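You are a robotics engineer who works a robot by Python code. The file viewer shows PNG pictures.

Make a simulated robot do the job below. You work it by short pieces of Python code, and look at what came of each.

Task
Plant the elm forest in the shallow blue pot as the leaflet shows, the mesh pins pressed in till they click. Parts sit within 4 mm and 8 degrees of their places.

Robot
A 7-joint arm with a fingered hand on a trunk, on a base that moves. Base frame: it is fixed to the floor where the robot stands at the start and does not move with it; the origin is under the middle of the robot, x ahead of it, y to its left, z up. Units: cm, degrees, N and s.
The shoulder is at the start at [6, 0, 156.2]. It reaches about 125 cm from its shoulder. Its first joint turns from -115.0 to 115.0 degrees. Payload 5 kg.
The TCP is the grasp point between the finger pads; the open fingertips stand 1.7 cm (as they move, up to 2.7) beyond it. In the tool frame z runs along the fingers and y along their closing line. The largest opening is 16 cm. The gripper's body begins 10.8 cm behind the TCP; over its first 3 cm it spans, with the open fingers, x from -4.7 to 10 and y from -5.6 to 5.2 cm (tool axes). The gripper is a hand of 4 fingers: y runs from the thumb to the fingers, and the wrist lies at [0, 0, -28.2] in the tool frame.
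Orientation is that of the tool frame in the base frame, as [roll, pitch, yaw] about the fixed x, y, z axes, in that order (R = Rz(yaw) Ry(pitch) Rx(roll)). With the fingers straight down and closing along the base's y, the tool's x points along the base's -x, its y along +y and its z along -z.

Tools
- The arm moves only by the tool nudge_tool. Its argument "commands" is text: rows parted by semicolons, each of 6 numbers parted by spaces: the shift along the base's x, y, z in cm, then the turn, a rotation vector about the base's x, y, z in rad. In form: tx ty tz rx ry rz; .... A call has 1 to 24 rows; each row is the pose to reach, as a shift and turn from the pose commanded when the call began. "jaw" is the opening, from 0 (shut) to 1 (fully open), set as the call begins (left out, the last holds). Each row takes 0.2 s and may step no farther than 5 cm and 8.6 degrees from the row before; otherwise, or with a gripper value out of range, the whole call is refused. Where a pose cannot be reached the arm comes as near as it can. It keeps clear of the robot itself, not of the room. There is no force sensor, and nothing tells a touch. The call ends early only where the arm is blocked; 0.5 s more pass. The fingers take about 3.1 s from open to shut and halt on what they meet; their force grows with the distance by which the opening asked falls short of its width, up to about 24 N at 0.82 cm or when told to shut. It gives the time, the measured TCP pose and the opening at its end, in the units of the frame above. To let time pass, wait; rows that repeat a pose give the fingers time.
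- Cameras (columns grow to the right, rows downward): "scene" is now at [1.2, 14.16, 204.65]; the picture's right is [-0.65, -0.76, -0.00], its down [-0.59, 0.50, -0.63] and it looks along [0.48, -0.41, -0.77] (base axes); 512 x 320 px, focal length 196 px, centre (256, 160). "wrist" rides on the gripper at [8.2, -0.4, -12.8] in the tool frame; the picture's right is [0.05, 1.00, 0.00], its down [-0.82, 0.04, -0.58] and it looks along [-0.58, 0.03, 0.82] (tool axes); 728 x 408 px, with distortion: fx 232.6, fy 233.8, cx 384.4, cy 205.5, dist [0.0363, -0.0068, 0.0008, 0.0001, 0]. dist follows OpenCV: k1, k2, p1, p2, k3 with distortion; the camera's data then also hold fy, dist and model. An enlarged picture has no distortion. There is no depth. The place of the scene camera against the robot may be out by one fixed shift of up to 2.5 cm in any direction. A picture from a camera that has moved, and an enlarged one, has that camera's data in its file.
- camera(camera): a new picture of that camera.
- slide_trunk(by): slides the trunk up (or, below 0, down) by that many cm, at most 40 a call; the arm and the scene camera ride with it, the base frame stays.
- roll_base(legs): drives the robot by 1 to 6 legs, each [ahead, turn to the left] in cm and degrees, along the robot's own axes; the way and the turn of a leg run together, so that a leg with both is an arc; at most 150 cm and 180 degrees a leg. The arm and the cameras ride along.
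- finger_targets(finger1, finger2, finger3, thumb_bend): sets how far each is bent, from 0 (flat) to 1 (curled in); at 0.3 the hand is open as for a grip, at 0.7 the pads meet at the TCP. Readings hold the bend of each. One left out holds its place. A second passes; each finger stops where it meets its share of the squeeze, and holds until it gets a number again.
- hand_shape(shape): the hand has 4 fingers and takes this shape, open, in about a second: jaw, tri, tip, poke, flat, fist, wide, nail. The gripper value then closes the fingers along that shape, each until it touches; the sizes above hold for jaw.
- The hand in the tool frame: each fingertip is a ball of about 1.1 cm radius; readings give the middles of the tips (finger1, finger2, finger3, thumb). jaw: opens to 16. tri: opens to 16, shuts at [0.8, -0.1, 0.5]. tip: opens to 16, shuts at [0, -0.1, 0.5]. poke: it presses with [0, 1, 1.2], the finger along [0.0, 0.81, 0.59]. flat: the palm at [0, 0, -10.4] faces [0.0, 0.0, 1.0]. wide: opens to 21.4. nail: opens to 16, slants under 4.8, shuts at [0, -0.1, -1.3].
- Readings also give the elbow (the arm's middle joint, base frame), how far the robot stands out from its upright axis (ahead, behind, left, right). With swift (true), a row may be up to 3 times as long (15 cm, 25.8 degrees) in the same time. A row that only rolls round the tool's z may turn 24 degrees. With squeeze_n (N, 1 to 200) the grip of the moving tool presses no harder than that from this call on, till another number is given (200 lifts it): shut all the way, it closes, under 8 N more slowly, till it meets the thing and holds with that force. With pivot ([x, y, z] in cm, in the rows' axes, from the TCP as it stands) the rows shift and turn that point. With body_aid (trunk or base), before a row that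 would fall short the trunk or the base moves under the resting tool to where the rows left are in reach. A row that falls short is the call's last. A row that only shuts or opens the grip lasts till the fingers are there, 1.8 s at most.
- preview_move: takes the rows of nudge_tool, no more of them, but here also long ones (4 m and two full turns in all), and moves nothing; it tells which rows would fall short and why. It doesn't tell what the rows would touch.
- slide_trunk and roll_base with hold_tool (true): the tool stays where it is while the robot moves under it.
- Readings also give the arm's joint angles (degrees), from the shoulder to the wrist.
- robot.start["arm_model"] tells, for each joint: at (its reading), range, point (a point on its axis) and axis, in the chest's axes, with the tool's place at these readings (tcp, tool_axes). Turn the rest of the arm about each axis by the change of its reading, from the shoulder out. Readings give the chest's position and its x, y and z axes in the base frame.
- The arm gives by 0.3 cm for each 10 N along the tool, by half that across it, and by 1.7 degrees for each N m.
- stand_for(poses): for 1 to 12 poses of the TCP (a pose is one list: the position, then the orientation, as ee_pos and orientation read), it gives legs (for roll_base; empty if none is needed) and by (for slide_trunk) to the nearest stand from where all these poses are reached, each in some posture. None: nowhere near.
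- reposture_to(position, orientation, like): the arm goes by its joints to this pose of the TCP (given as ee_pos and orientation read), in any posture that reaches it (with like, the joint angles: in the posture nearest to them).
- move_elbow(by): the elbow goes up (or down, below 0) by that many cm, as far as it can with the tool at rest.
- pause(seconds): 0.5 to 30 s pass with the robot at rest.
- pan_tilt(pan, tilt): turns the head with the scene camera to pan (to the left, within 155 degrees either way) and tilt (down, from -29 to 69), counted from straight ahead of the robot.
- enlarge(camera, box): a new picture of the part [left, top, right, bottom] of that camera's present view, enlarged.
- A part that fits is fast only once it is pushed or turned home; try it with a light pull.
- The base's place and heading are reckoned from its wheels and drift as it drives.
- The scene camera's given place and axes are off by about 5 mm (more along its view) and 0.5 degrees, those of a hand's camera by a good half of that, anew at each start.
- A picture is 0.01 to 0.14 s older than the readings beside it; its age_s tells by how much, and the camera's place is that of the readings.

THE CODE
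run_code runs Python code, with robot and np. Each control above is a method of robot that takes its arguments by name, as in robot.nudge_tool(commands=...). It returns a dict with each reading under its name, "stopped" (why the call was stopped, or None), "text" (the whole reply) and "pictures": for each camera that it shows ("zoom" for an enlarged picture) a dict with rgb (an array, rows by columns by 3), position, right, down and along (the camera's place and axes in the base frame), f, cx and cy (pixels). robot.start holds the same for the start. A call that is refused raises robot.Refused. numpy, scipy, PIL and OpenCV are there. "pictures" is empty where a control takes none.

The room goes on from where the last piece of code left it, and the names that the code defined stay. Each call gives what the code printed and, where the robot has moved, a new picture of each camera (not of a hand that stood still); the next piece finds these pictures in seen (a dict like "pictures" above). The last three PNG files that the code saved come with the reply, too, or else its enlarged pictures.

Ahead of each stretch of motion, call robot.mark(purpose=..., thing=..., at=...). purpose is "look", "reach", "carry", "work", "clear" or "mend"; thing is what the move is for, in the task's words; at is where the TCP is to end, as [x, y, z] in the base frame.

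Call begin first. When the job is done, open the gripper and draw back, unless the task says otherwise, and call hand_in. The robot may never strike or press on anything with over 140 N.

Request:
begin()

```text
The code runs in /workdir/runs/start0.
time: 0.0
ee_pos: [3.47, -55.19, 114.2]
orientation: [-180.0, -0.1, 180.0]
finger_gap: 15.99
shape: jaw
bend: [0.3, 0.3, 0.3, 0.3]
fingertips: [[2.89, 8.98, 0.75], [0.0, 9.0, 0.68], [-2.96, 9.01, 0.67], [0.05, -9.25, 0.42]]
joint angles: [79.0, 49.9, -16.2, 118.0, -136.5, -18.0, -41.6]
elbow: [13.01, -40.26, 185.01]
trunk travel left (down, up): [-91.7, 7.3]
robot x, y, heading: [0.11, 0.03, -0.2]
stands out: [31.0, 31.0, 35.0, 66.0]
chest position: [-0.02, -0.19, 156.1]
chest axes: [[1.0, 0.0, 0.0], [0.0, 1.0, 0.0002], [0.0, -0.0002, 1.0]]
head pan, tilt: [-40.4, 50.6]
at 0 s; pictures: scene, wrist
```

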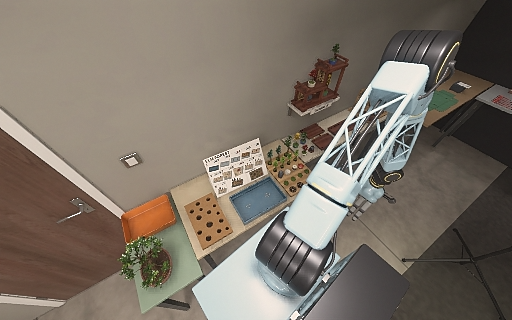

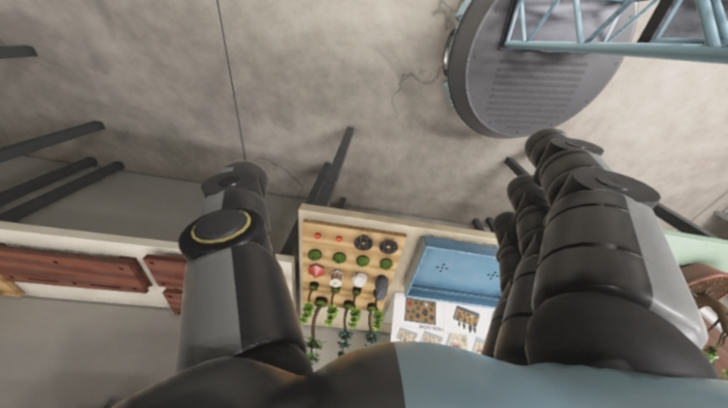

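```python
from PIL import Image
import cv2, json
print({k:(v if k not in('pictures',) else None) for k,v in robot.start.items() if k!='text'})
def save(p,name,scale=1):
    im=Image.fromarray(p['rgb'])
    if scale!=1: im=im.resize((int(im.width*scale),int(im.height*scale)),Image.LANCZOS)
    im.save(name)
z=robot.enlarge(camera='scene',box=[170,120,330,260])
p=z['pictures']['zoom'];print(p['rgb'].shape,{k:v for k,v in p.items() if k!='rgb'})
save(p,'a.png')
z=robot.enlarge(camera='scene',box=[198,134,278,200])
p=z['pictures']['zoom'];print(p['rgb'].shape)
save(p,'b.png')
z=robot.enlarge(camera='wrist',box=[280,190,520,370])
p=z['pictures']['zoom'];print(p['rgb'].shape)
save(p,'c.png')
```

```text
{'stopped': None, 'time': 0.0, 'ee_pos': [3.47, -55.19, 114.2], 'orientation': [-180.0, -0.1, 180.0], 'finger_gap': 15.99, 'shape': 'jaw', 'bend': [0.3, 0.3, 0.3, 0.3], 'fingertips': [[2.89, 8.98, 0.75], [0.0, 9.0, 0.68], [-2.96, 9.01, 0.67], [0.05, -9.25, 0.42]], 'joint angles': [79.0, 49.9, -16.2, 118.0, -136.5, -18.0, -41.6], 'elbow': [13.01, -40.26, 185.01], 'trunk travel left (down, up)': [-91.7, 7.3], 'robot x, y, heading': [0.11, 0.03, -0.2], 'stands out': [31.0, 31.0, 35.0, 66.0], 'chest position': [-0.02, -0.19, 156.1], 'chest axes': [[1.0, 0.0, 0.0], [0.0, 1.0, 0.0002], [0.0, -0.0002, 1.0]], 'head pan, tilt': [-40.4, 50.6], 'pictures': None, 'arm_model': {'at': [78.96, 49.86, -16.15, 117.97, -136.49, -18.03, -41.61], 'range': [[-112.0, 112.0], [-18.0, 155.0], [-147.0, 147.0], [2.0, 147.0], [-164.0, 164.0], [-115.0, 115.0], [-172.0, 172.0]], 'point': [[6.0, 0.03, -9.99], [6.0, 0.03, 0.01], [8.19, -11.2, 9.66], [12.64, -40.28, 29.02], [9.86, -47.9, 15.97], [3.43, -55.17, -13.82], [3.44, -55.18, -20.82]], 'axis': [[0.0, -0.0002, -1.0], [0.9815, 0.1915, 0.0], [0.1464, -0.7502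, 0.6448], [0.9771, 0.0078, -0.2127], [-0.2051, -0.2321, -0.9508], [-0.7477, 0.664, -0.0008], [0.0004, -0.0007, -1.0]], 'slides': [False, False, False, False, False, False, False], 'tcp': [3.44, -55.19, -41.99], 'tool_axes': [[-1.0, -0.0001, -0.0004], [-0.0001, 1.0, -0.0007], [0.0004, -0.0007, -1.0]]}}
(320, 512, 3) {'position': array([  1.2 ,  14.16, 204.65]), 'right': array([-6.481e-01, -7.616e-01, -2.000e-04]), 'down': array([-0.5888,  0.5011, -0.6342]), 'along': array([ 0.4831, -0.4109, -0.7731]), 'f': 447.0, 'cx': 269.7, 'cy': 91.4, 'age_s': 0.049}
(320, 512, 3)
(409, 728, 3)
at 0 s; pictures: a.png, b.png, c.png
```

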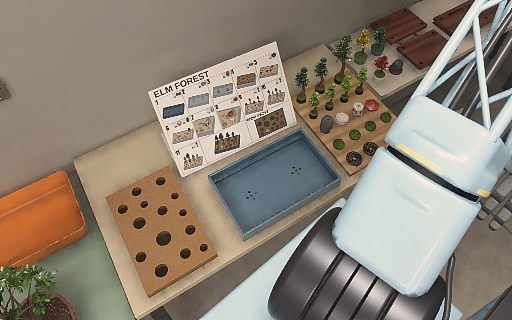

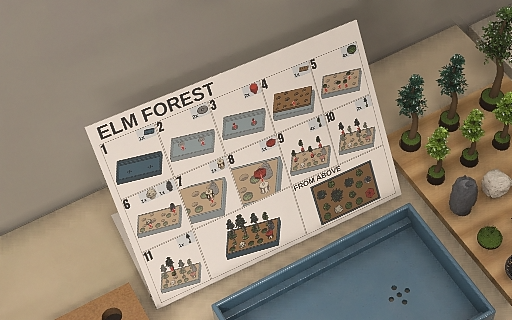

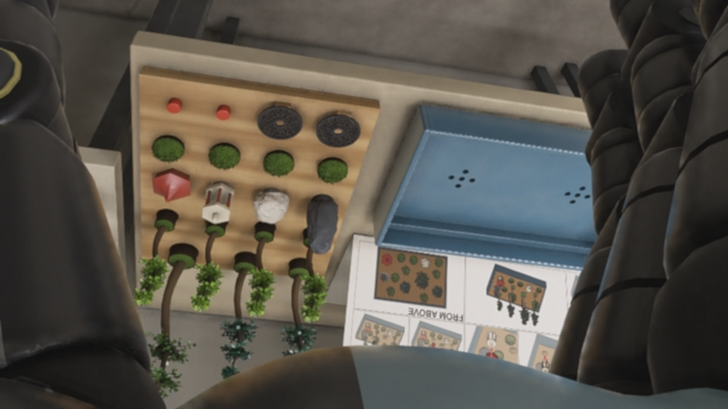

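```python
def zoom(cam,box,name=None,scale=2):
    z=robot.enlarge(camera=cam,box=[float(b) for b in box])
    p=z['pictures']['zoom']
    if name: save(p,name,scale)
    return p
p=zoom('scene',[200,136,270,180],'a.png',3)
p=zoom('scene',[205,158,275,202],'b.png',3)
p=zoom('scene',[255,125,335,205],'c.png',3)
```

```text
at 0 s; pictures: a.png, b.png, c.png
```

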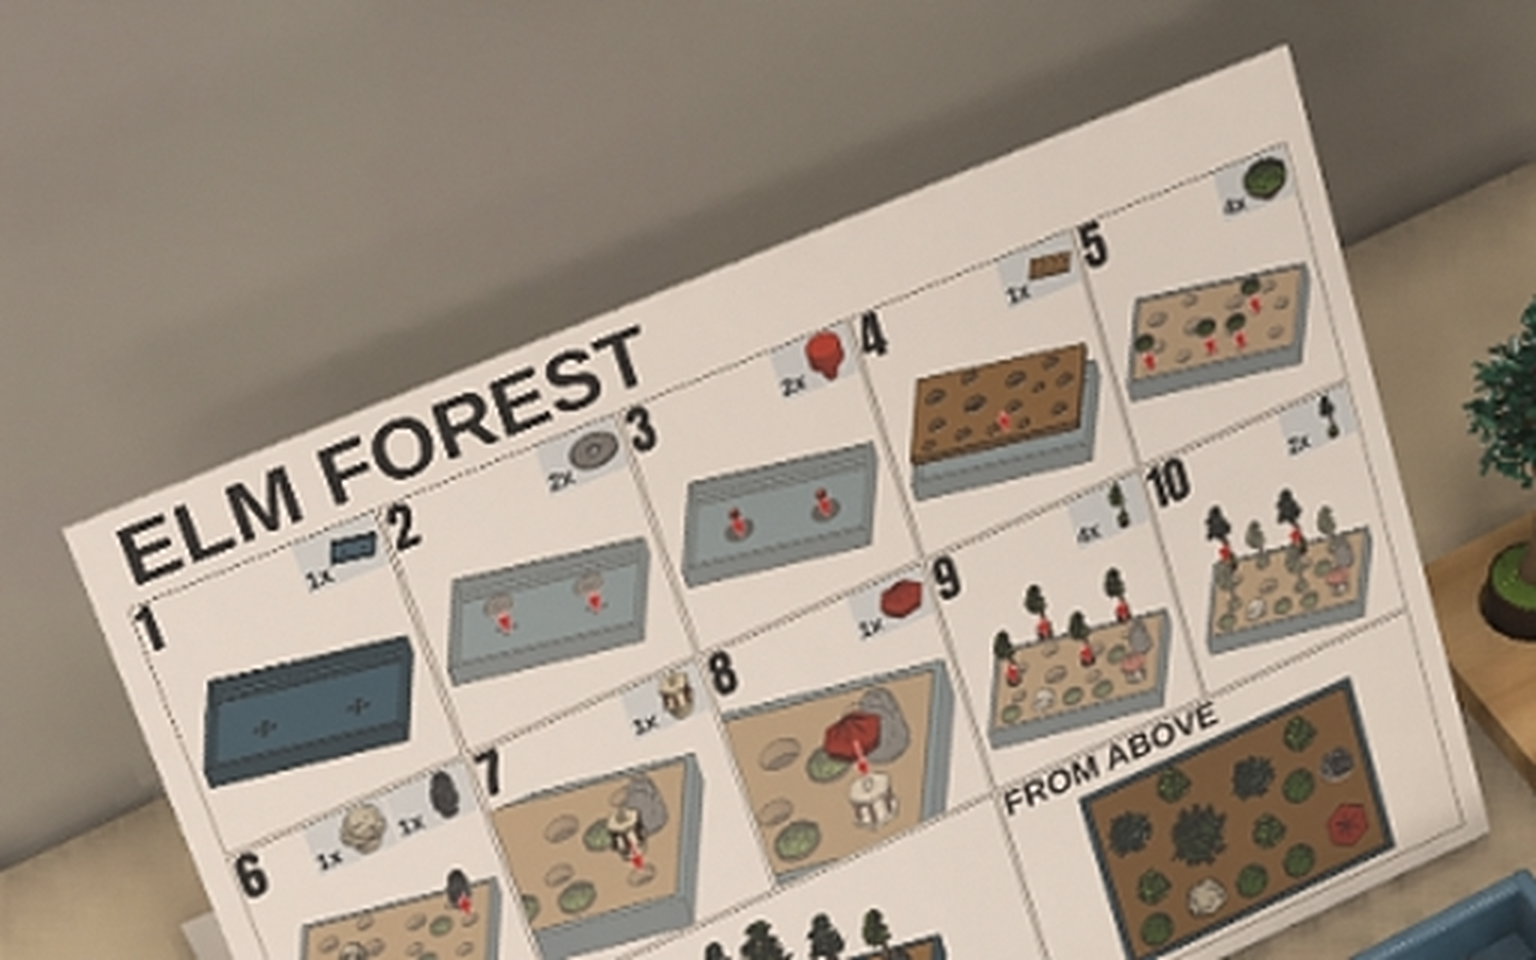

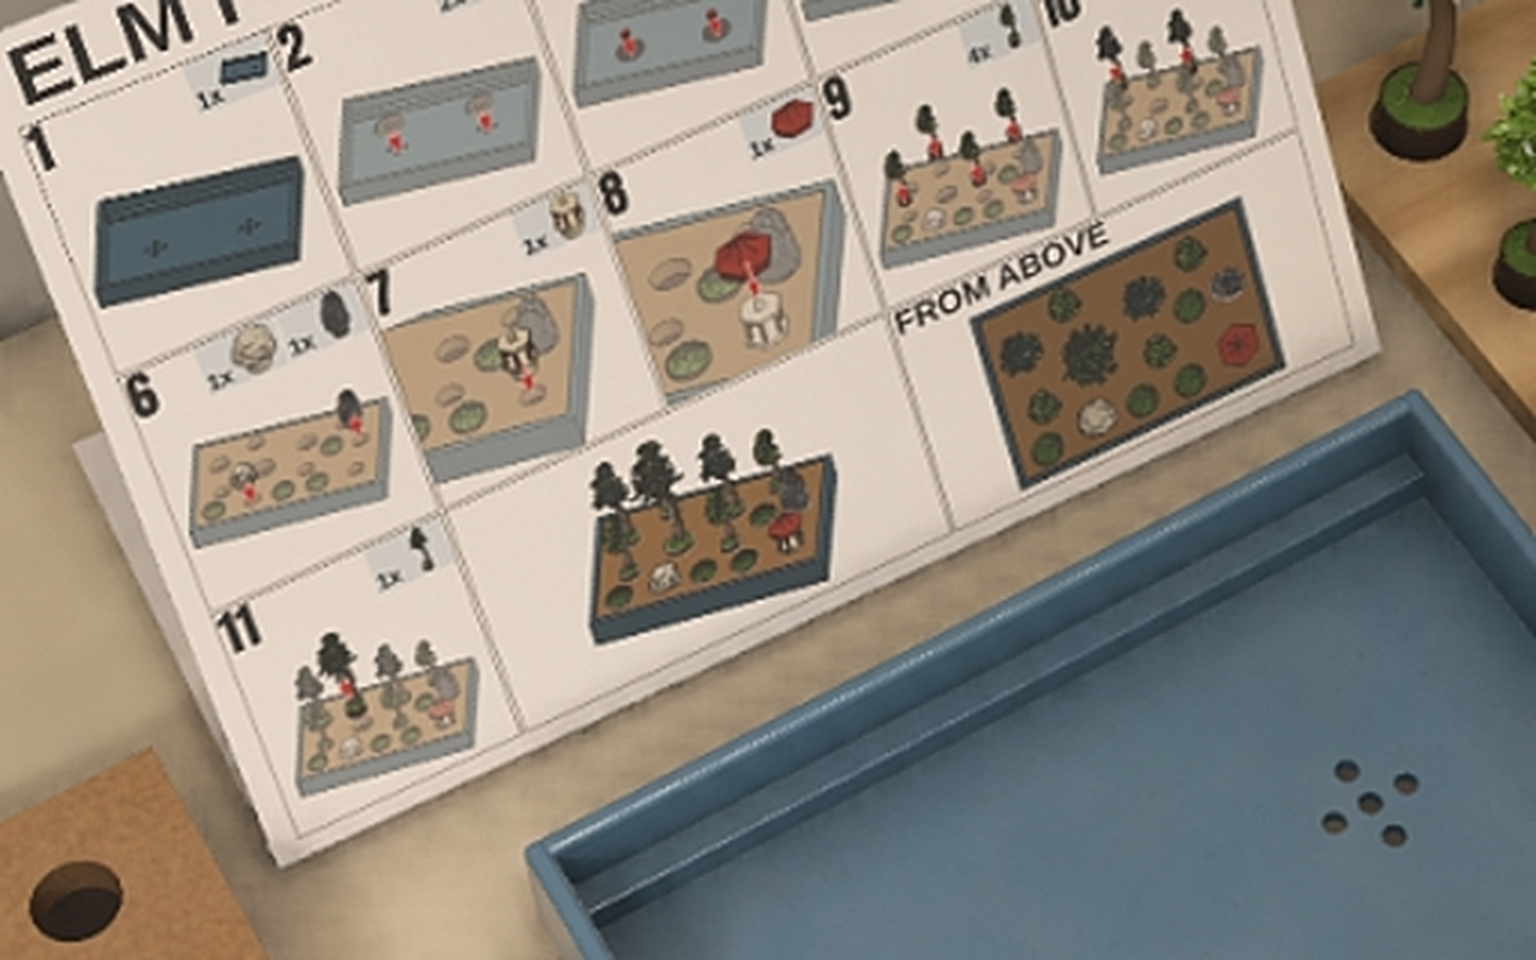

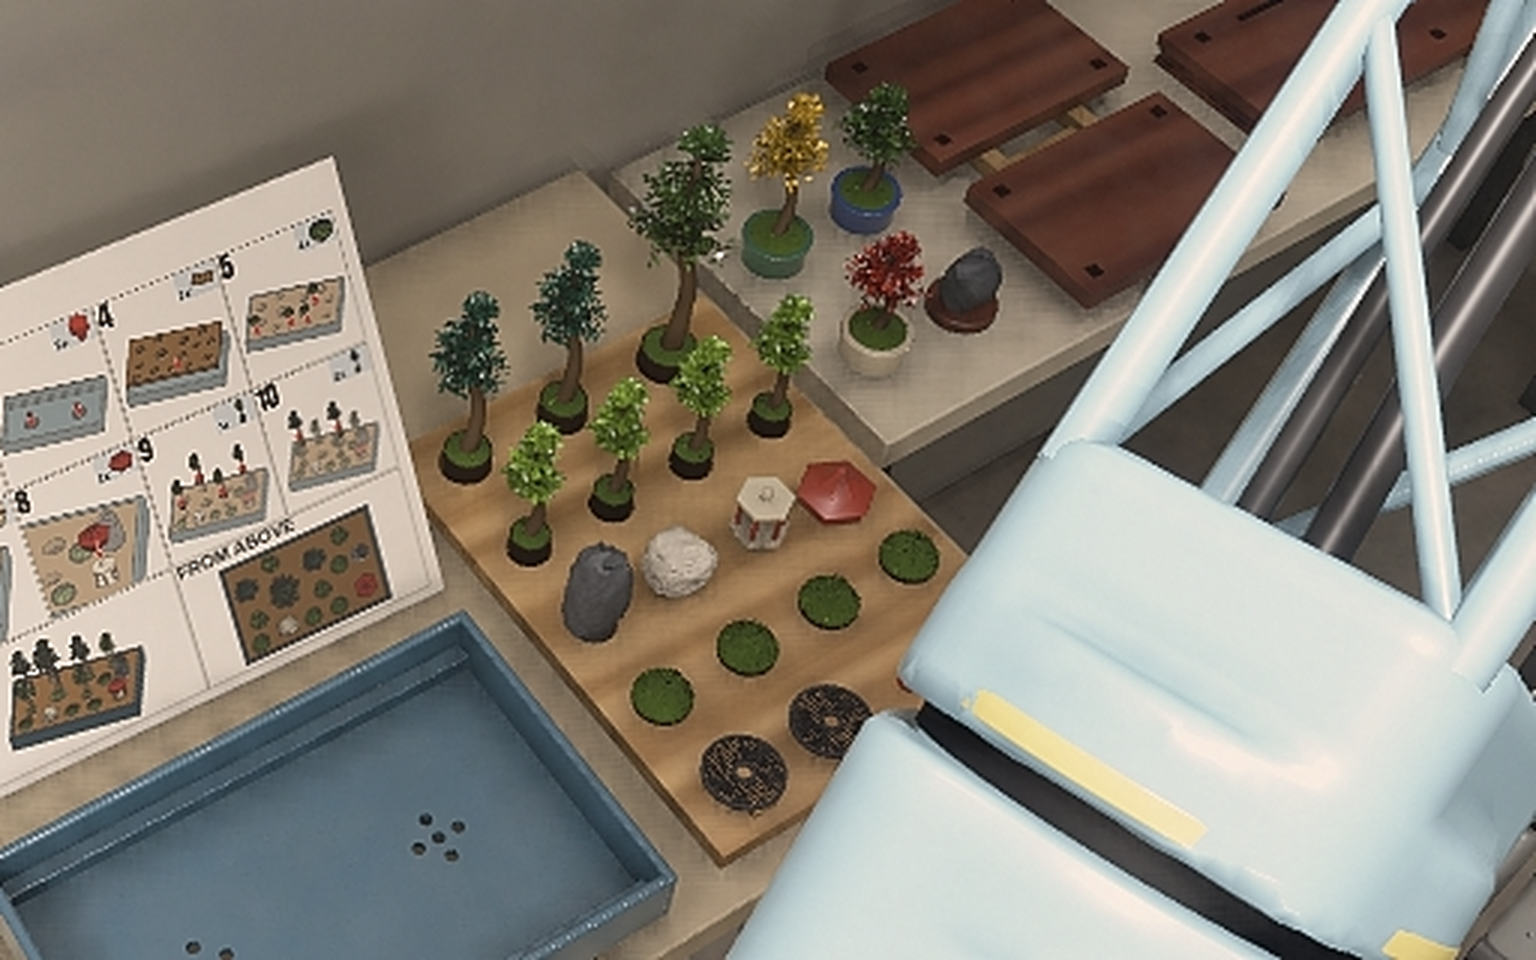

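```python
from scipy.spatial.transform import Rotation as Rot
from scipy.optimize import least_squares
def ray(p,u,v):
    if 'dist' in p and p['dist'] is not None:
        K=np.array([[p['f'],0,p['cx']],[0,p.get('fy',p['f']),p['cy']],[0,0,1.]])
        x,y=cv2.undistortPoints(np.array([[[u,v]]],float),K,np.array(p['dist'],float))[0,0]
    else:
        x=(u-p['cx'])/p['f']; y=(v-p['cy'])/p.get('fy',p['f'])
    d=np.array(p['along'])+x*np.array(p['right'])+y*np.array(p['down'])
    return np.array(p['position'],float),d/np.linalg.norm(d)
def onz(p,u,v,z):
    o,d=ray(p,u,v); return o+d*(z-o[2])/d[2]
def proj(p,X):
    X=np.asarray(X,float); d=X-np.array(p['position'])
    zz=d@np.array(p['along']); x=d@np.array(p['right'])/zz; y=d@np.array(p['down'])/zz
    if 'dist' in p and p['dist'] is not None:
        k1,k2,p1,p2,k3=p['dist']; r2=x*x+y*y; g=1+k1*r2+k2*r2*r2+k3*r2**3
        x,y=x*g+2*p1*x*y+p2*(r2+2*x*x), y*g+p1*(r2+2*y*y)+2*p2*x*y
    return np.stack([p['cx']+p['f']*x,p['cy']+p.get('fy',p['f'])*y],-1)
def tri(rays):
    A=np.zeros((3,3));b=np.zeros(3)
    for o,d in rays:
        M=np.eye(3)-np.outer(d,d);A+=M;b+=M@o
    X=np.linalg.solve(A,b)
    return X,[float(np.linalg.norm(np.cross(X-o,d))) for o,d in rays]
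S0=robot.start['pictures']['scene'];W0=robot.start['pictures']['wrist']
print({k:v for k,v in W0.items() if k!='rgb'})
print({k:v for k,v in S0.items() if k!='rgb'})
sA=zoom('scene',[225,170,310,223],'a.png',3)
wA=zoom('wrist',[385,225,507,293],'b.png',2)
wB=zoom('wrist',[290,200,412,268],'c.png',2)
for q in (sA,wA,wB): print({k:v for k,v in q.items() if k!='rgb'},q['rgb'].shape)
```

```text
{'position': array([ -4.71, -55.7 , 127.05]), 'right': array([-5.330e-02,  9.986e-01, -4.000e-04]), 'down': array([0.8169, 0.0438, 0.5751]), 'along': array([ 0.5744,  0.0304, -0.818 ]), 'f': 232.6, 'cx': 384.4, 'cy': 205.5, 'fy': 233.8, 'dist': array([ 0.0363, -0.0068,  0.0008,  0.0001,  0.    ]), 'model': 'radial', 'age_s': 0.019}
{'position': array([  1.2 ,  14.16, 204.65]), 'right': array([-6.481e-01, -7.616e-01, -2.000e-04]), 'down': array([-0.5888,  0.5011, -0.6342]), 'along': array([ 0.4831, -0.4109, -0.7731]), 'f': 195.6, 'cx': 256.0, 'cy': 160.0, 'age_s': 0.049}
{'position': array([  1.2 ,  14.16, 204.65]), 'right': array([-6.481e-01, -7.616e-01, -2.000e-04]), 'down': array([-0.5888,  0.5011, -0.6342]), 'along': array([ 0.4831, -0.4109, -0.7731]), 'f': 1178.0, 'cx': 186.7, 'cy': -59.9, 'age_s': 0.049} (320, 512, 3)
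{'position': array([ -4.71, -55.7 , 127.05]), 'right': array([-5.330e-02,  9.986e-01, -4.000e-04]), 'down': array([0.8169, 0.0438, 0.5751]), 'along': array([ 0.5744,  0.0304, -0.818 ]), 'f': 1401.6, 'cx': -3.5, 'cy': -114.2, 'age_s': 0.019} (409, 728, 3)
{'position': array([ -4.71, -55.7 , 127.05]), 'right': array([-5.330e-02,  9.986e-01, -4.000e-04]), 'down': array([0.8169, 0.0438, 0.5751]), 'along': array([ 0.5744,  0.0304, -0.818 ]), 'f': 1394.1, 'cx': 562.3, 'cy': 35.1, 'age_s': 0.019} (409, 728, 3)
at 0 s; pictures: a.png, b.png, c.png
```

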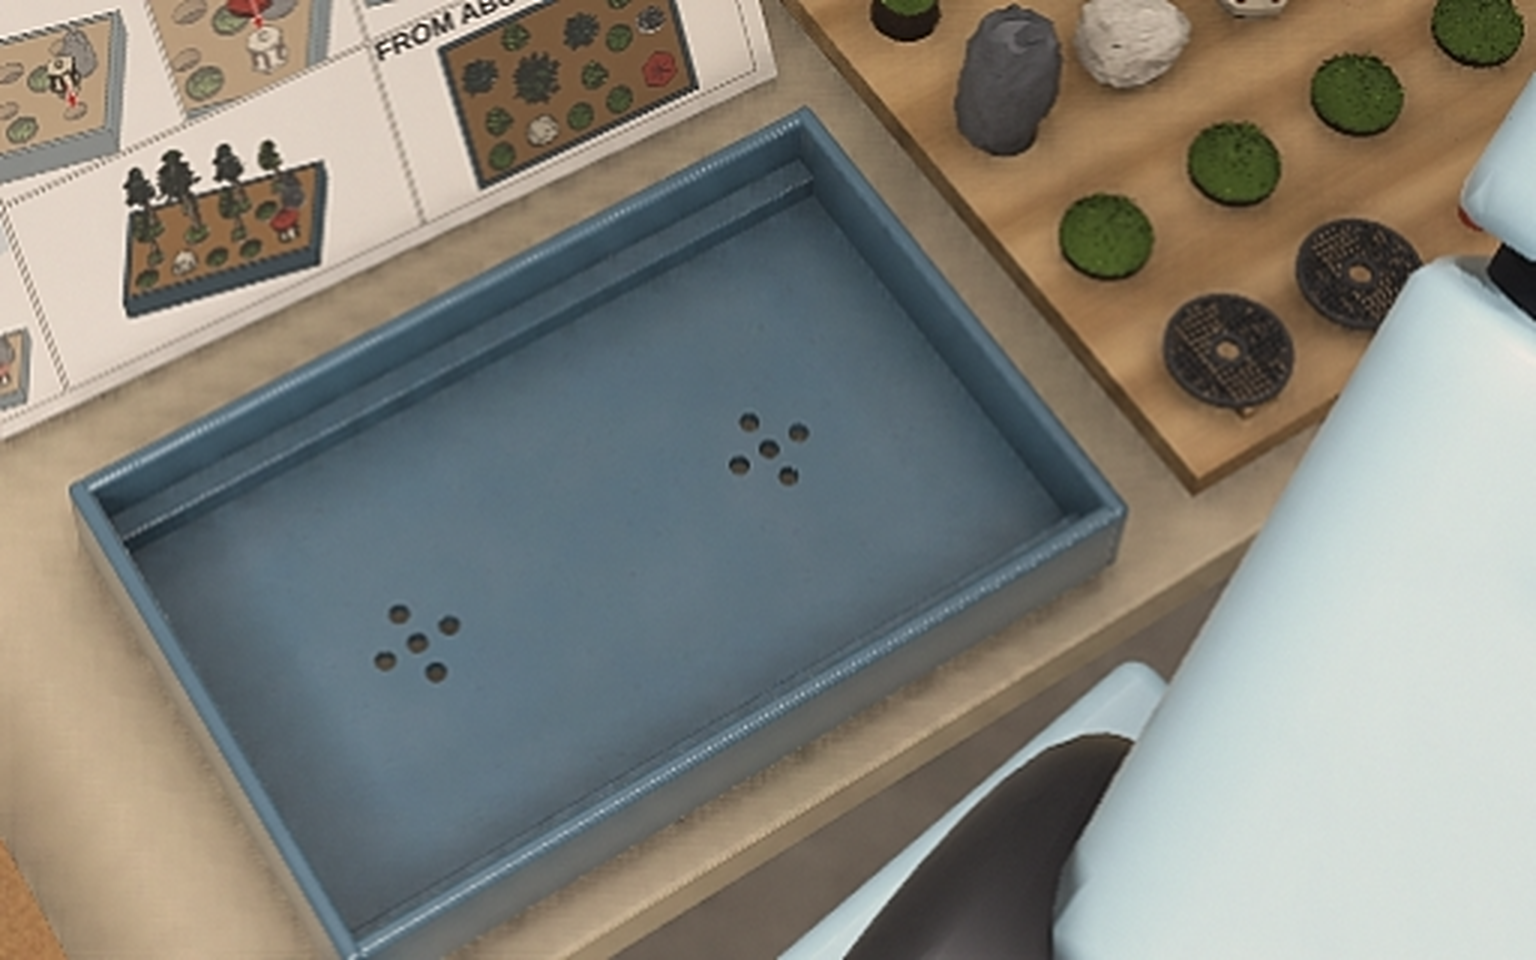

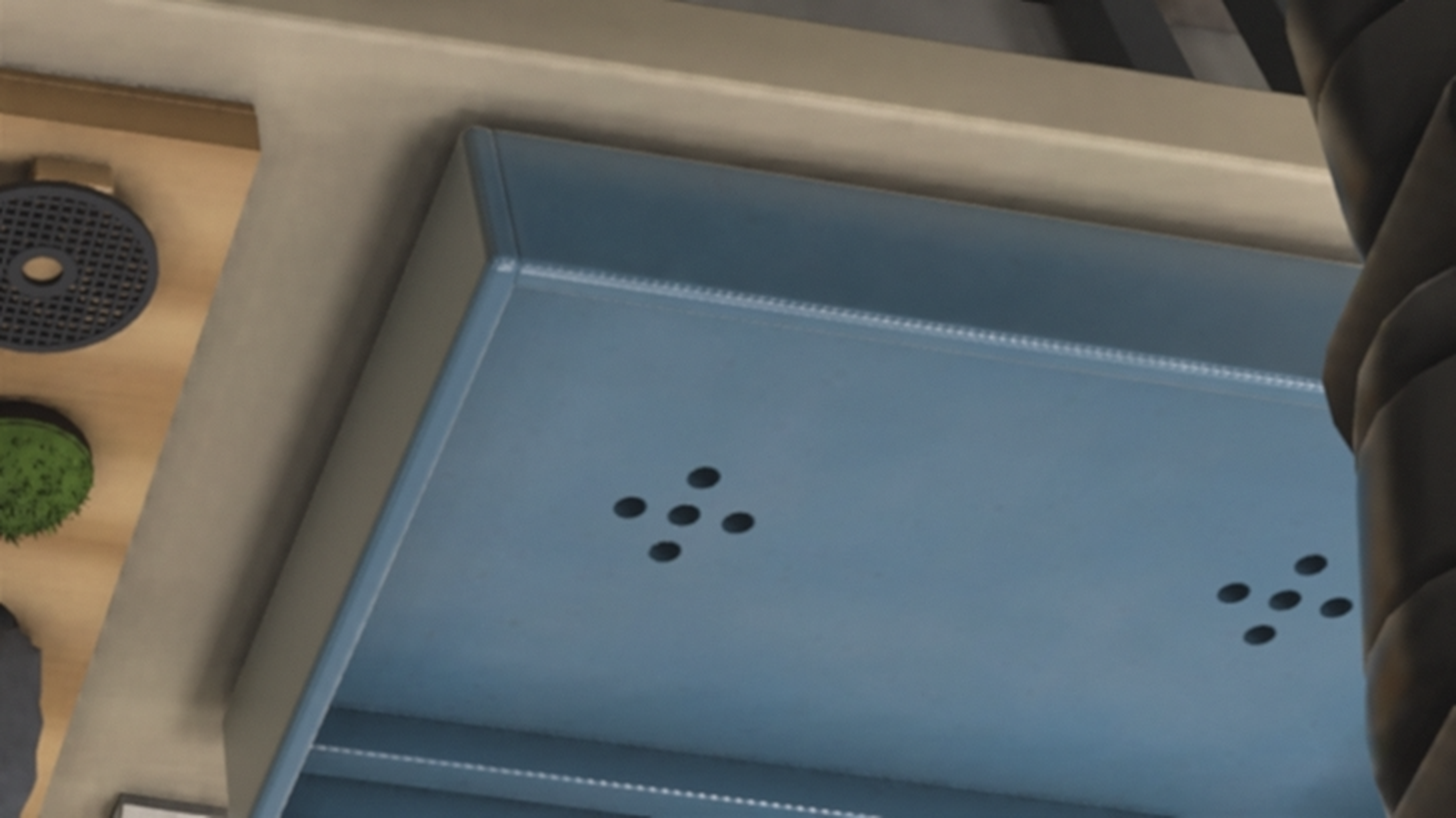

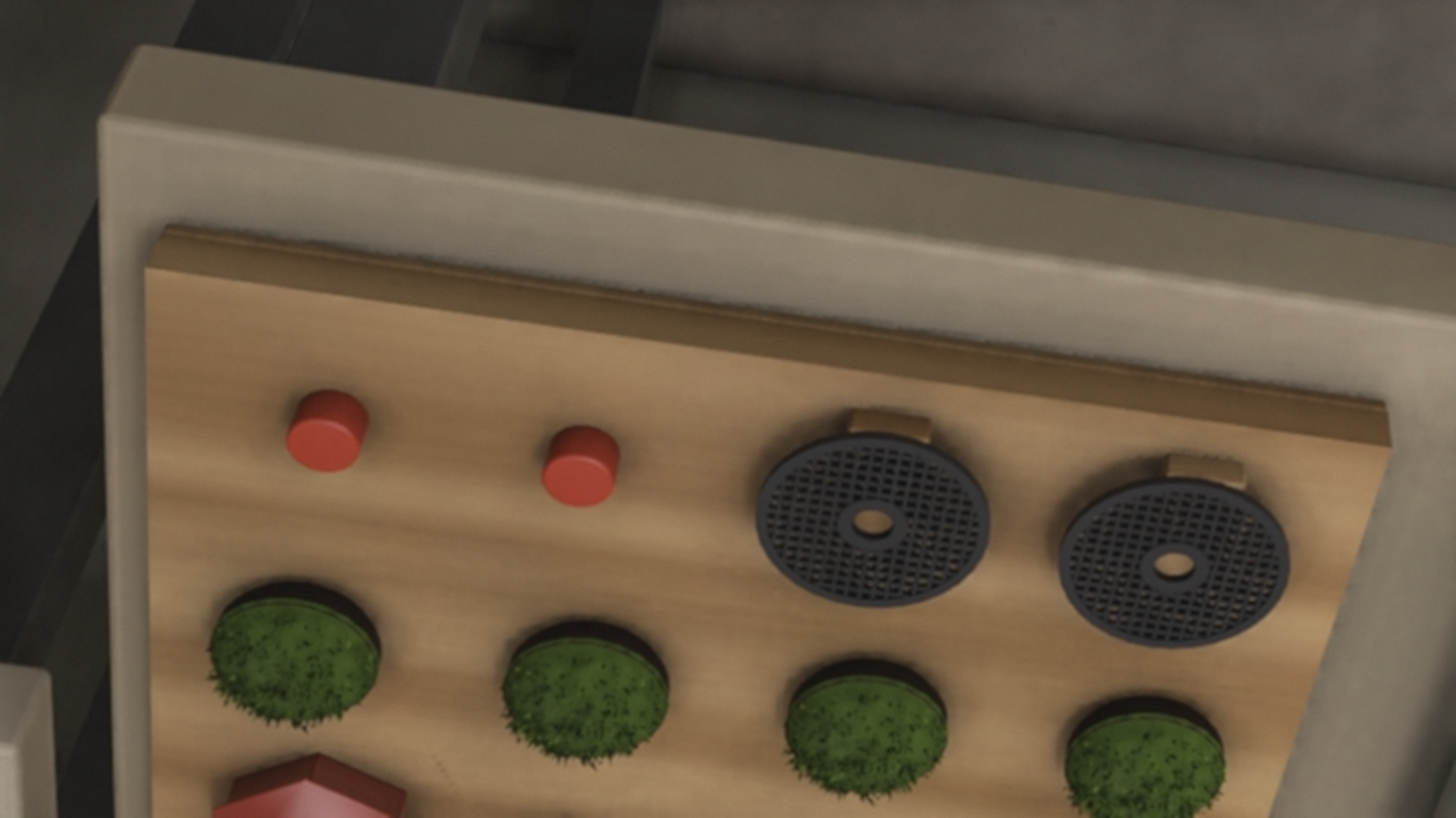

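```python
def px(u,v,s): return ((u+0.5)/s-0.5,(v+0.5)/s-0.5)
pairs={'holeR':((769,449),wA,(684,515)),'holeL':((417,643),wA,(1285,600)),'mesh1':((1227,350),wB,(1174,564)),'mesh2':((1360,273),wB,(873,521)),
'traycorner':((1196,480),wB,(1390,445)),'potcornerTop':((1121,511),wA,(497,262)),'potcornerBot':((1114,563),wA,(470,127))}
for k,(a,w,b) in pairs.items():
    X,r=tri([ray(sA,*px(*a,3)),ray(w,*px(*b,2))]);print(k,X.round(2),np.round(r,2))
sB=zoom('scene',[165,190,250,253],'a.png',3)
wC=zoom('wrist',[290,250,412,318],'b.png',2)
wD=zoom('wrist',[290,295,412,363],'c.png',2)
```

```text
holeR [ 48.08 -36.36  82.13] [0.25 0.25]
holeL [ 50.62 -20.75  81.98] [0.26 0.26]
mesh1 [ 39.07 -52.46  83.63] [0.24 0.24]
mesh2 [ 38.   -59.03  83.78] [0.26 0.26]
traycorner [ 36.25 -47.92  82.57] [0.18 0.18]
potcornerTop [ 36.28 -43.24  85.68] [0.17 0.17]
potcornerBot [ 36.05 -43.29  81.83] [0.17 0.17]
at 0 s; pictures: a.png, b.png, c.png
```

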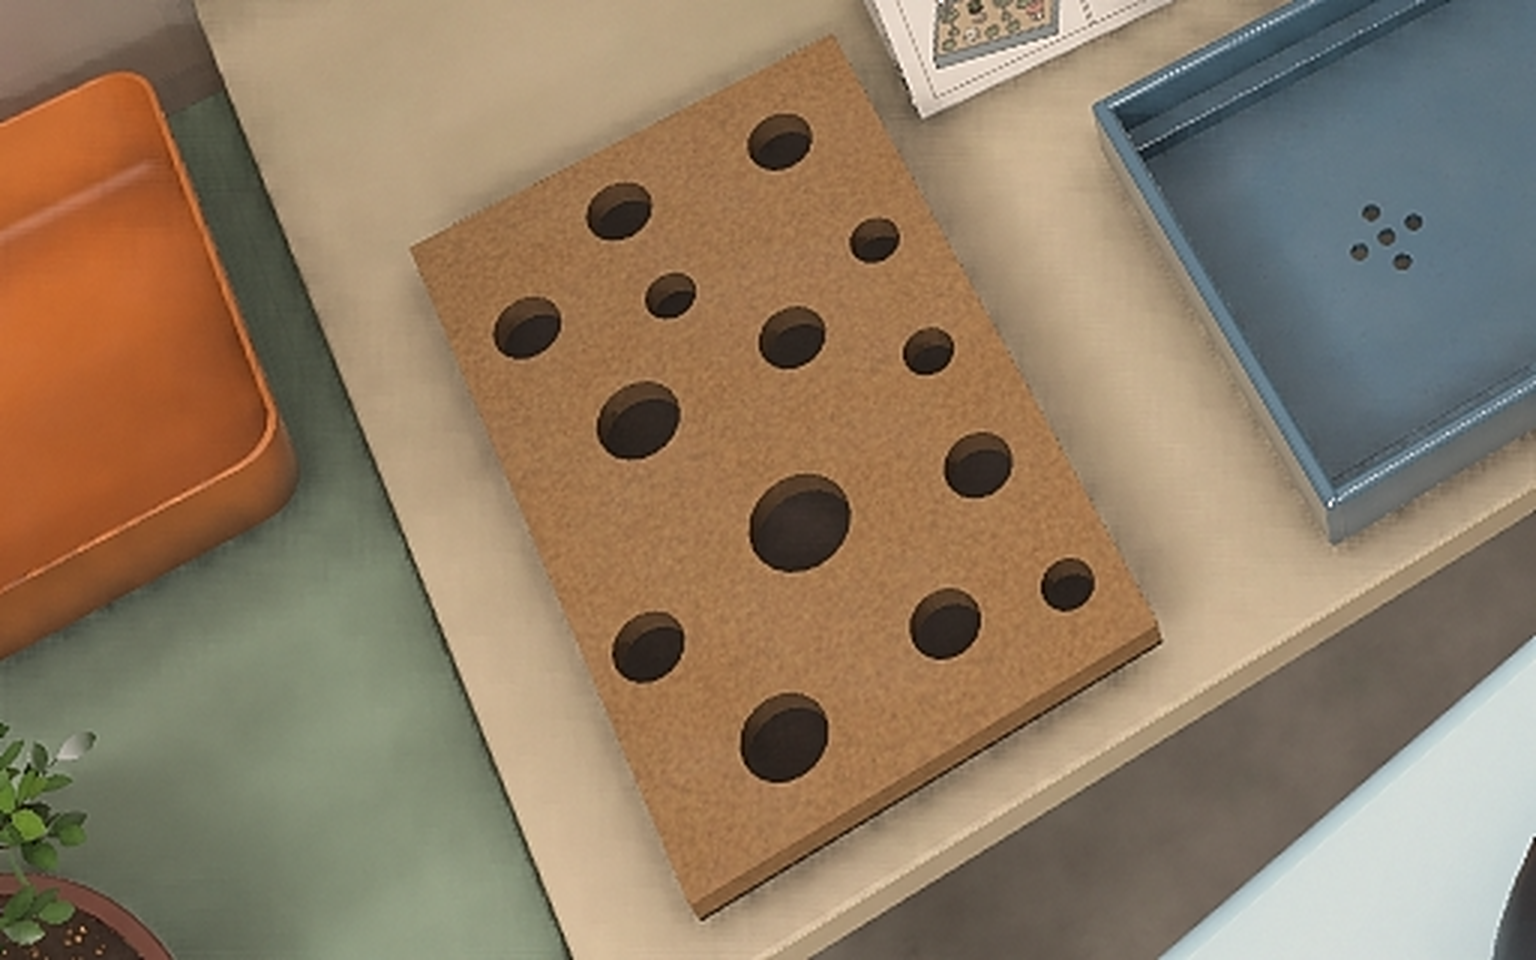

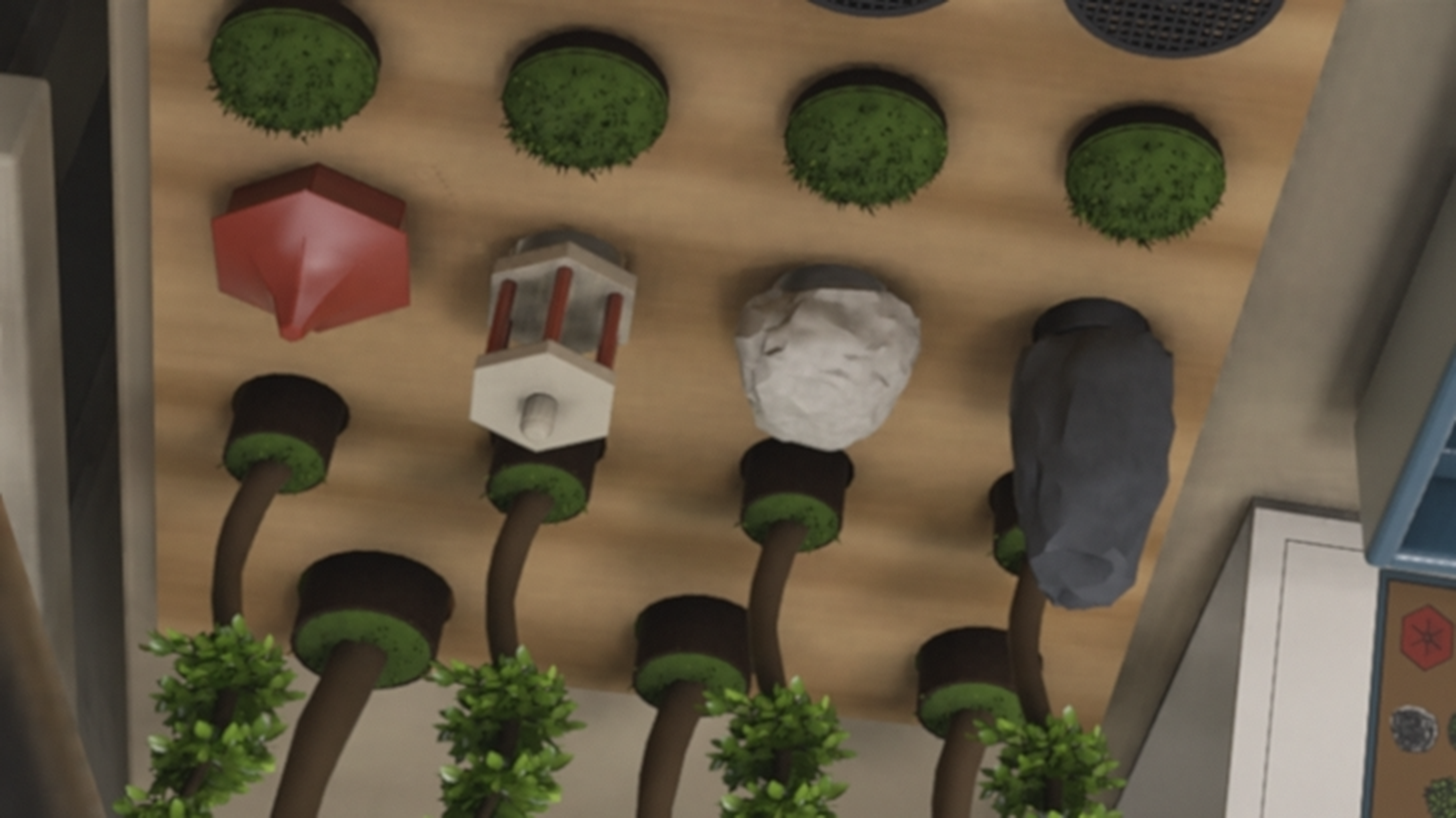

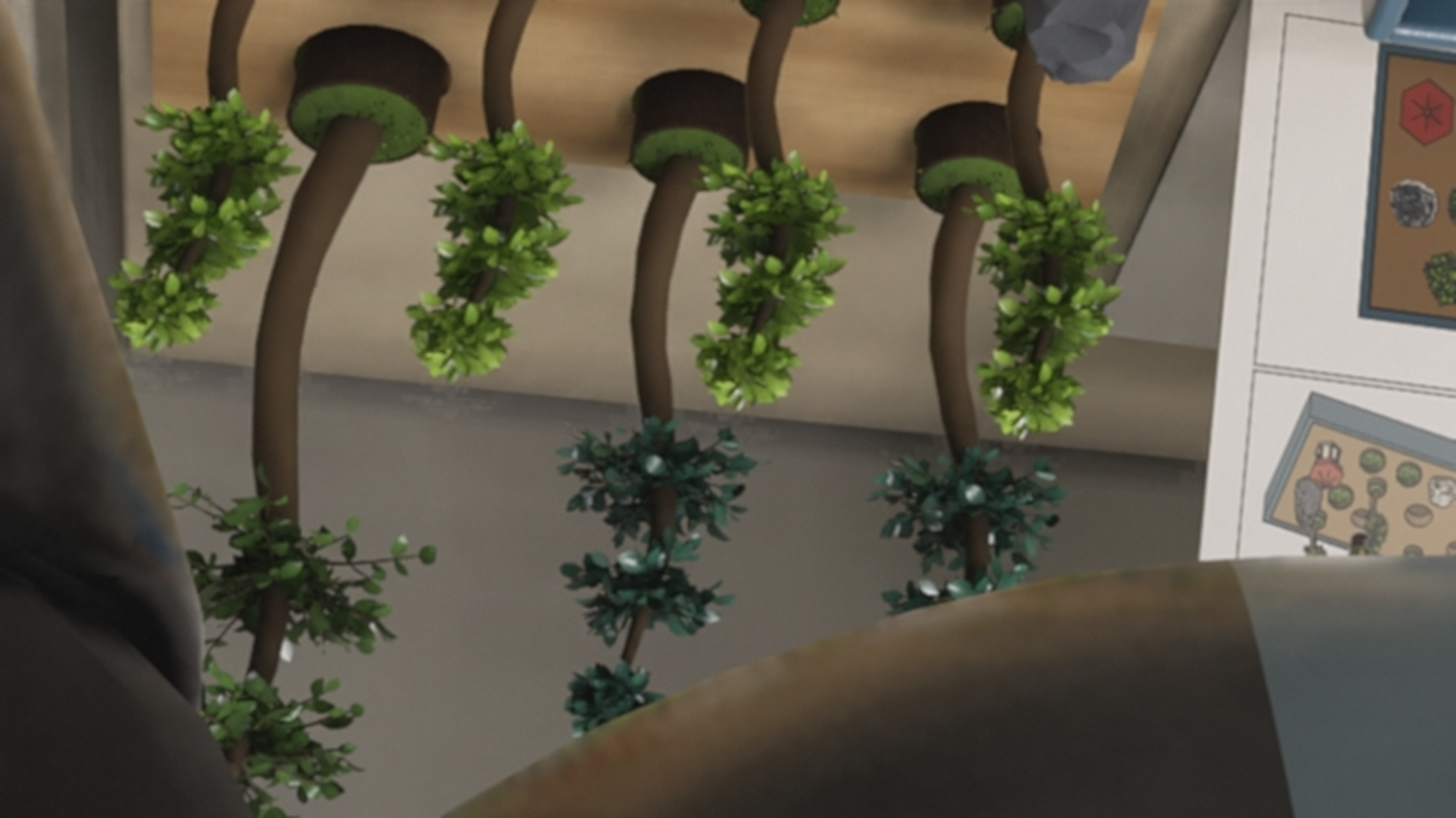

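```python
from PIL import ImageDraw
def mosaic(cam,box,tile=None):
    # list of enlarged pictures covering box at 6x
    w,h=(85,53) if cam=='scene' else (121,68)
    out=[]
    nx=int(np.ceil((box[2]-box[0])/(w-4)));ny=int(np.ceil((box[3]-box[1])/(h-4)))
    for i in range(nx):
        for j in range(ny):
            l=box[0]+i*(w-4);t=box[1]+j*(h-4)
            W,H=(512,320) if cam=='scene' else (728,408)
            l=min(l,W-w);t=min(t,H-h)
            out.append(zoom(cam,[l,t,l+w,t+h]))
    return out
def ortho(ps,z,xr,yr,res=0.04,name=None,grid=5,shift=(0,0,0)):
    # picture up = +x, picture right = -y
    xs=np.arange(xr[1],xr[0],-res);ys=np.arange(yr[1],yr[0],-res)
    Y,X=np.meshgrid(ys,xs);P=np.stack([X,Y,np.full_like(X,z)],-1)-np.array(shift)
    out=np.zeros(X.shape+(3,),np.uint8);best=np.full(X.shape,-1.)
    for p in (ps if isinstance(ps,list) else [ps]):
        uv=proj(p,P).astype(np.float32);H,W=p['rgb'].shape[:2]
        m=np.minimum(np.minimum(uv[...,0],W-1-uv[...,0]),np.minimum(uv[...,1],H-1-uv[...,1]))
        m[((P-p['position'])@p['along'])<=0]=-1
        im=cv2.remap(p['rgb'],uv[...,0],uv[...,1],cv2.INTER_CUBIC)
        s=(m>best)&(m>=0);out[s]=im[s];best[s]=m[s]
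    if name:
        im=Image.fromarray(out);d=ImageDraw.Draw(im,'RGBA')
        if grid:
            for x in np.arange(np.ceil(xr[0]/grid)*grid,xr[1],grid):
                v=(xr[1]-x)/res;d.line([(0,v),(im.width,v)],fill=(255,255,0,70));d.text((2,v),'%g'%x,fill=(255,255,0,255))
            for y in np.arange(np.ceil(yr[0]/grid)*grid,yr[1],grid):
                u=(yr[1]-y)/res;d.line([(u,0),(u,im.height)],fill=(255,255,0,70));d.text((u+2,2),'%g'%y,fill=(255,255,0,255))
        im.save(name)
    return out
SM0=mosaic('scene',[165,120,330,260])
WM0=mosaic('wrist',[285,195,520,385])
ortho(SM0,83.6,(25,90),(-80,25),0.06,'a.png')
ortho(WM0,83.6,(25,80),(-80,-15),0.05,'b.png')
```

```text
at 0 s; pictures: a.png, b.png
```

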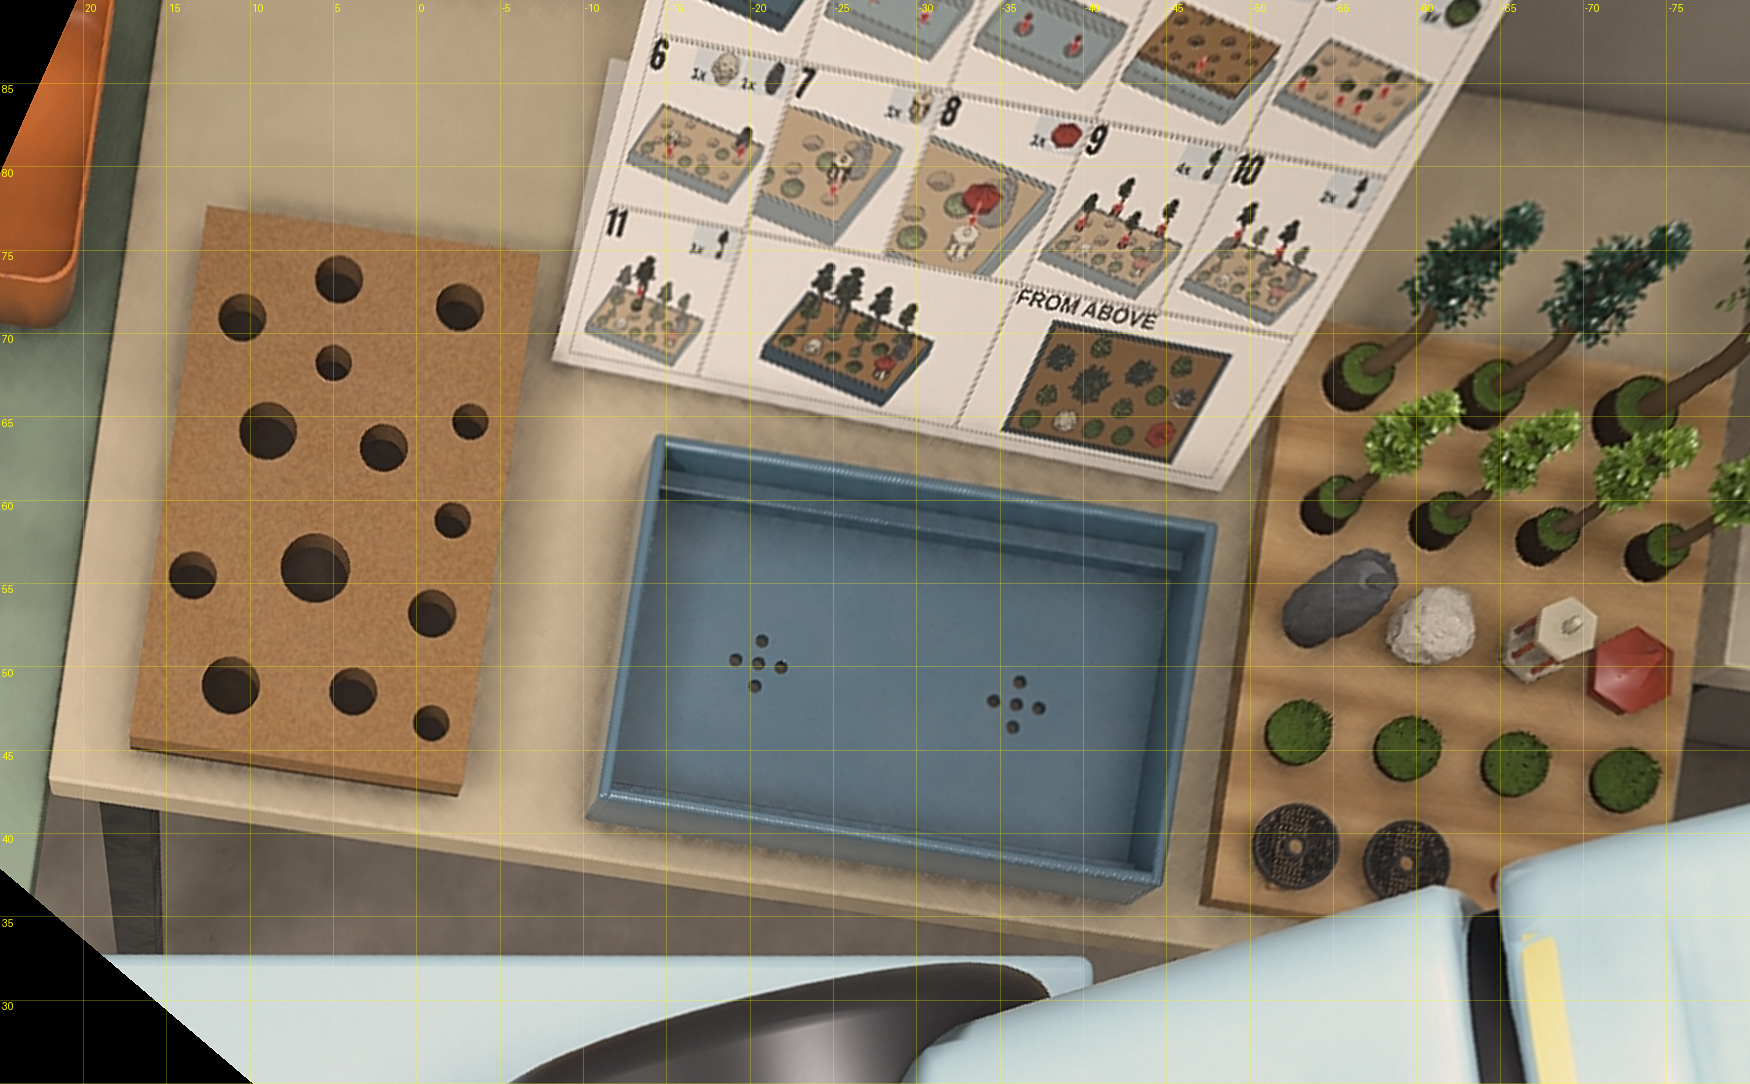

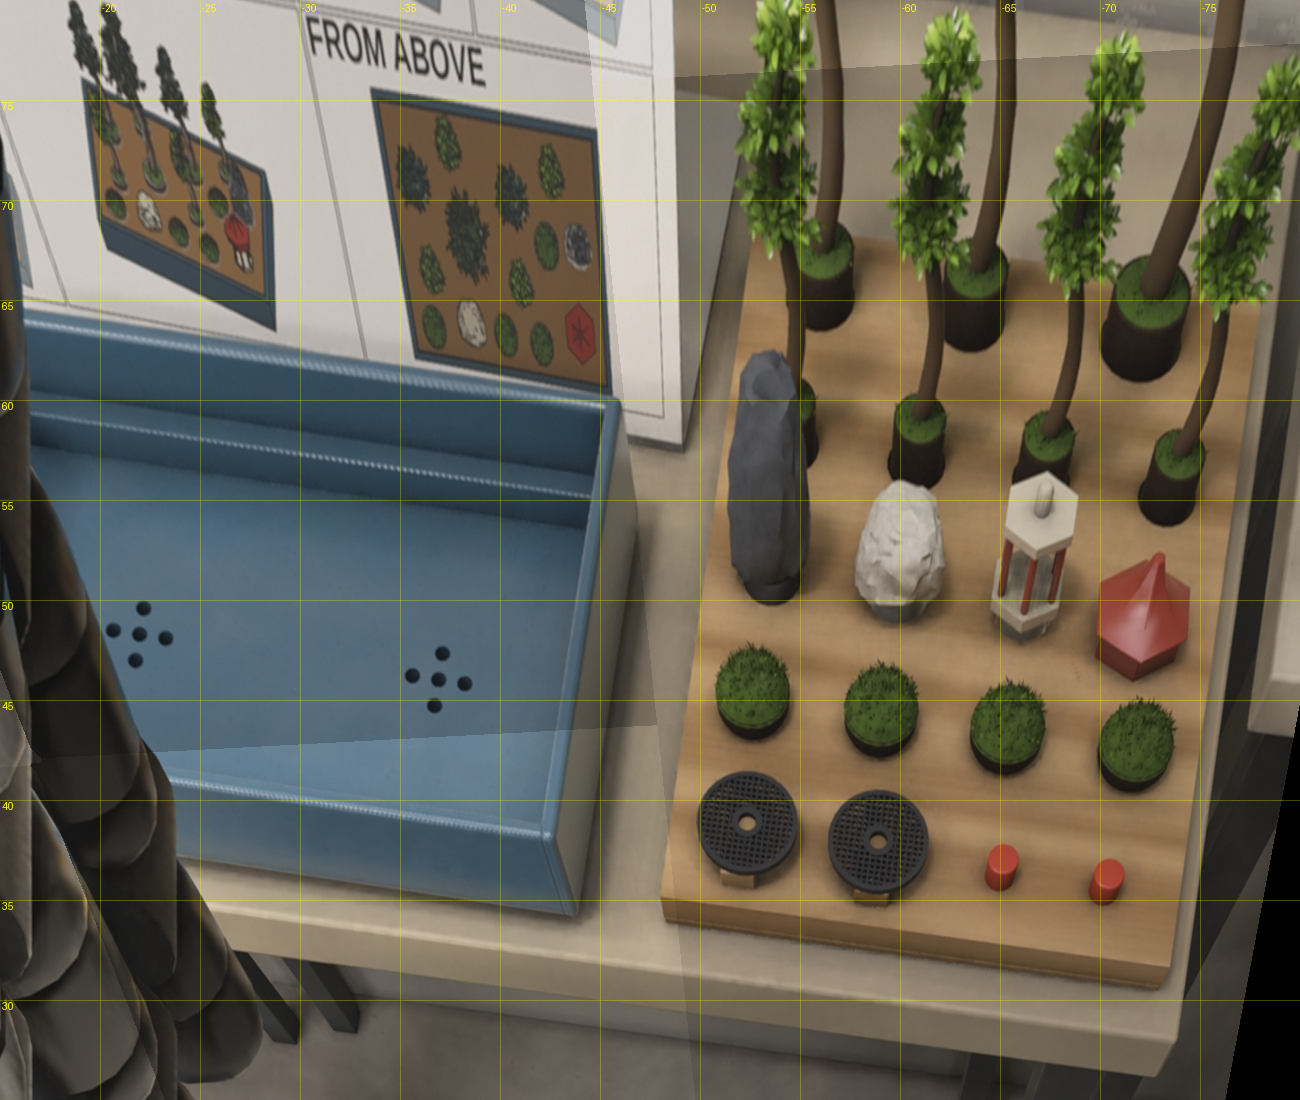

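```python
wL=zoom('wrist',[395,285,500,344],'a.png',2)
sL=zoom('scene',[203,136,288,200],None)
sL2=zoom('scene',[232,158,278,187],'b.png',3)
```

```text
at 0 s; pictures: a.png, b.png
```

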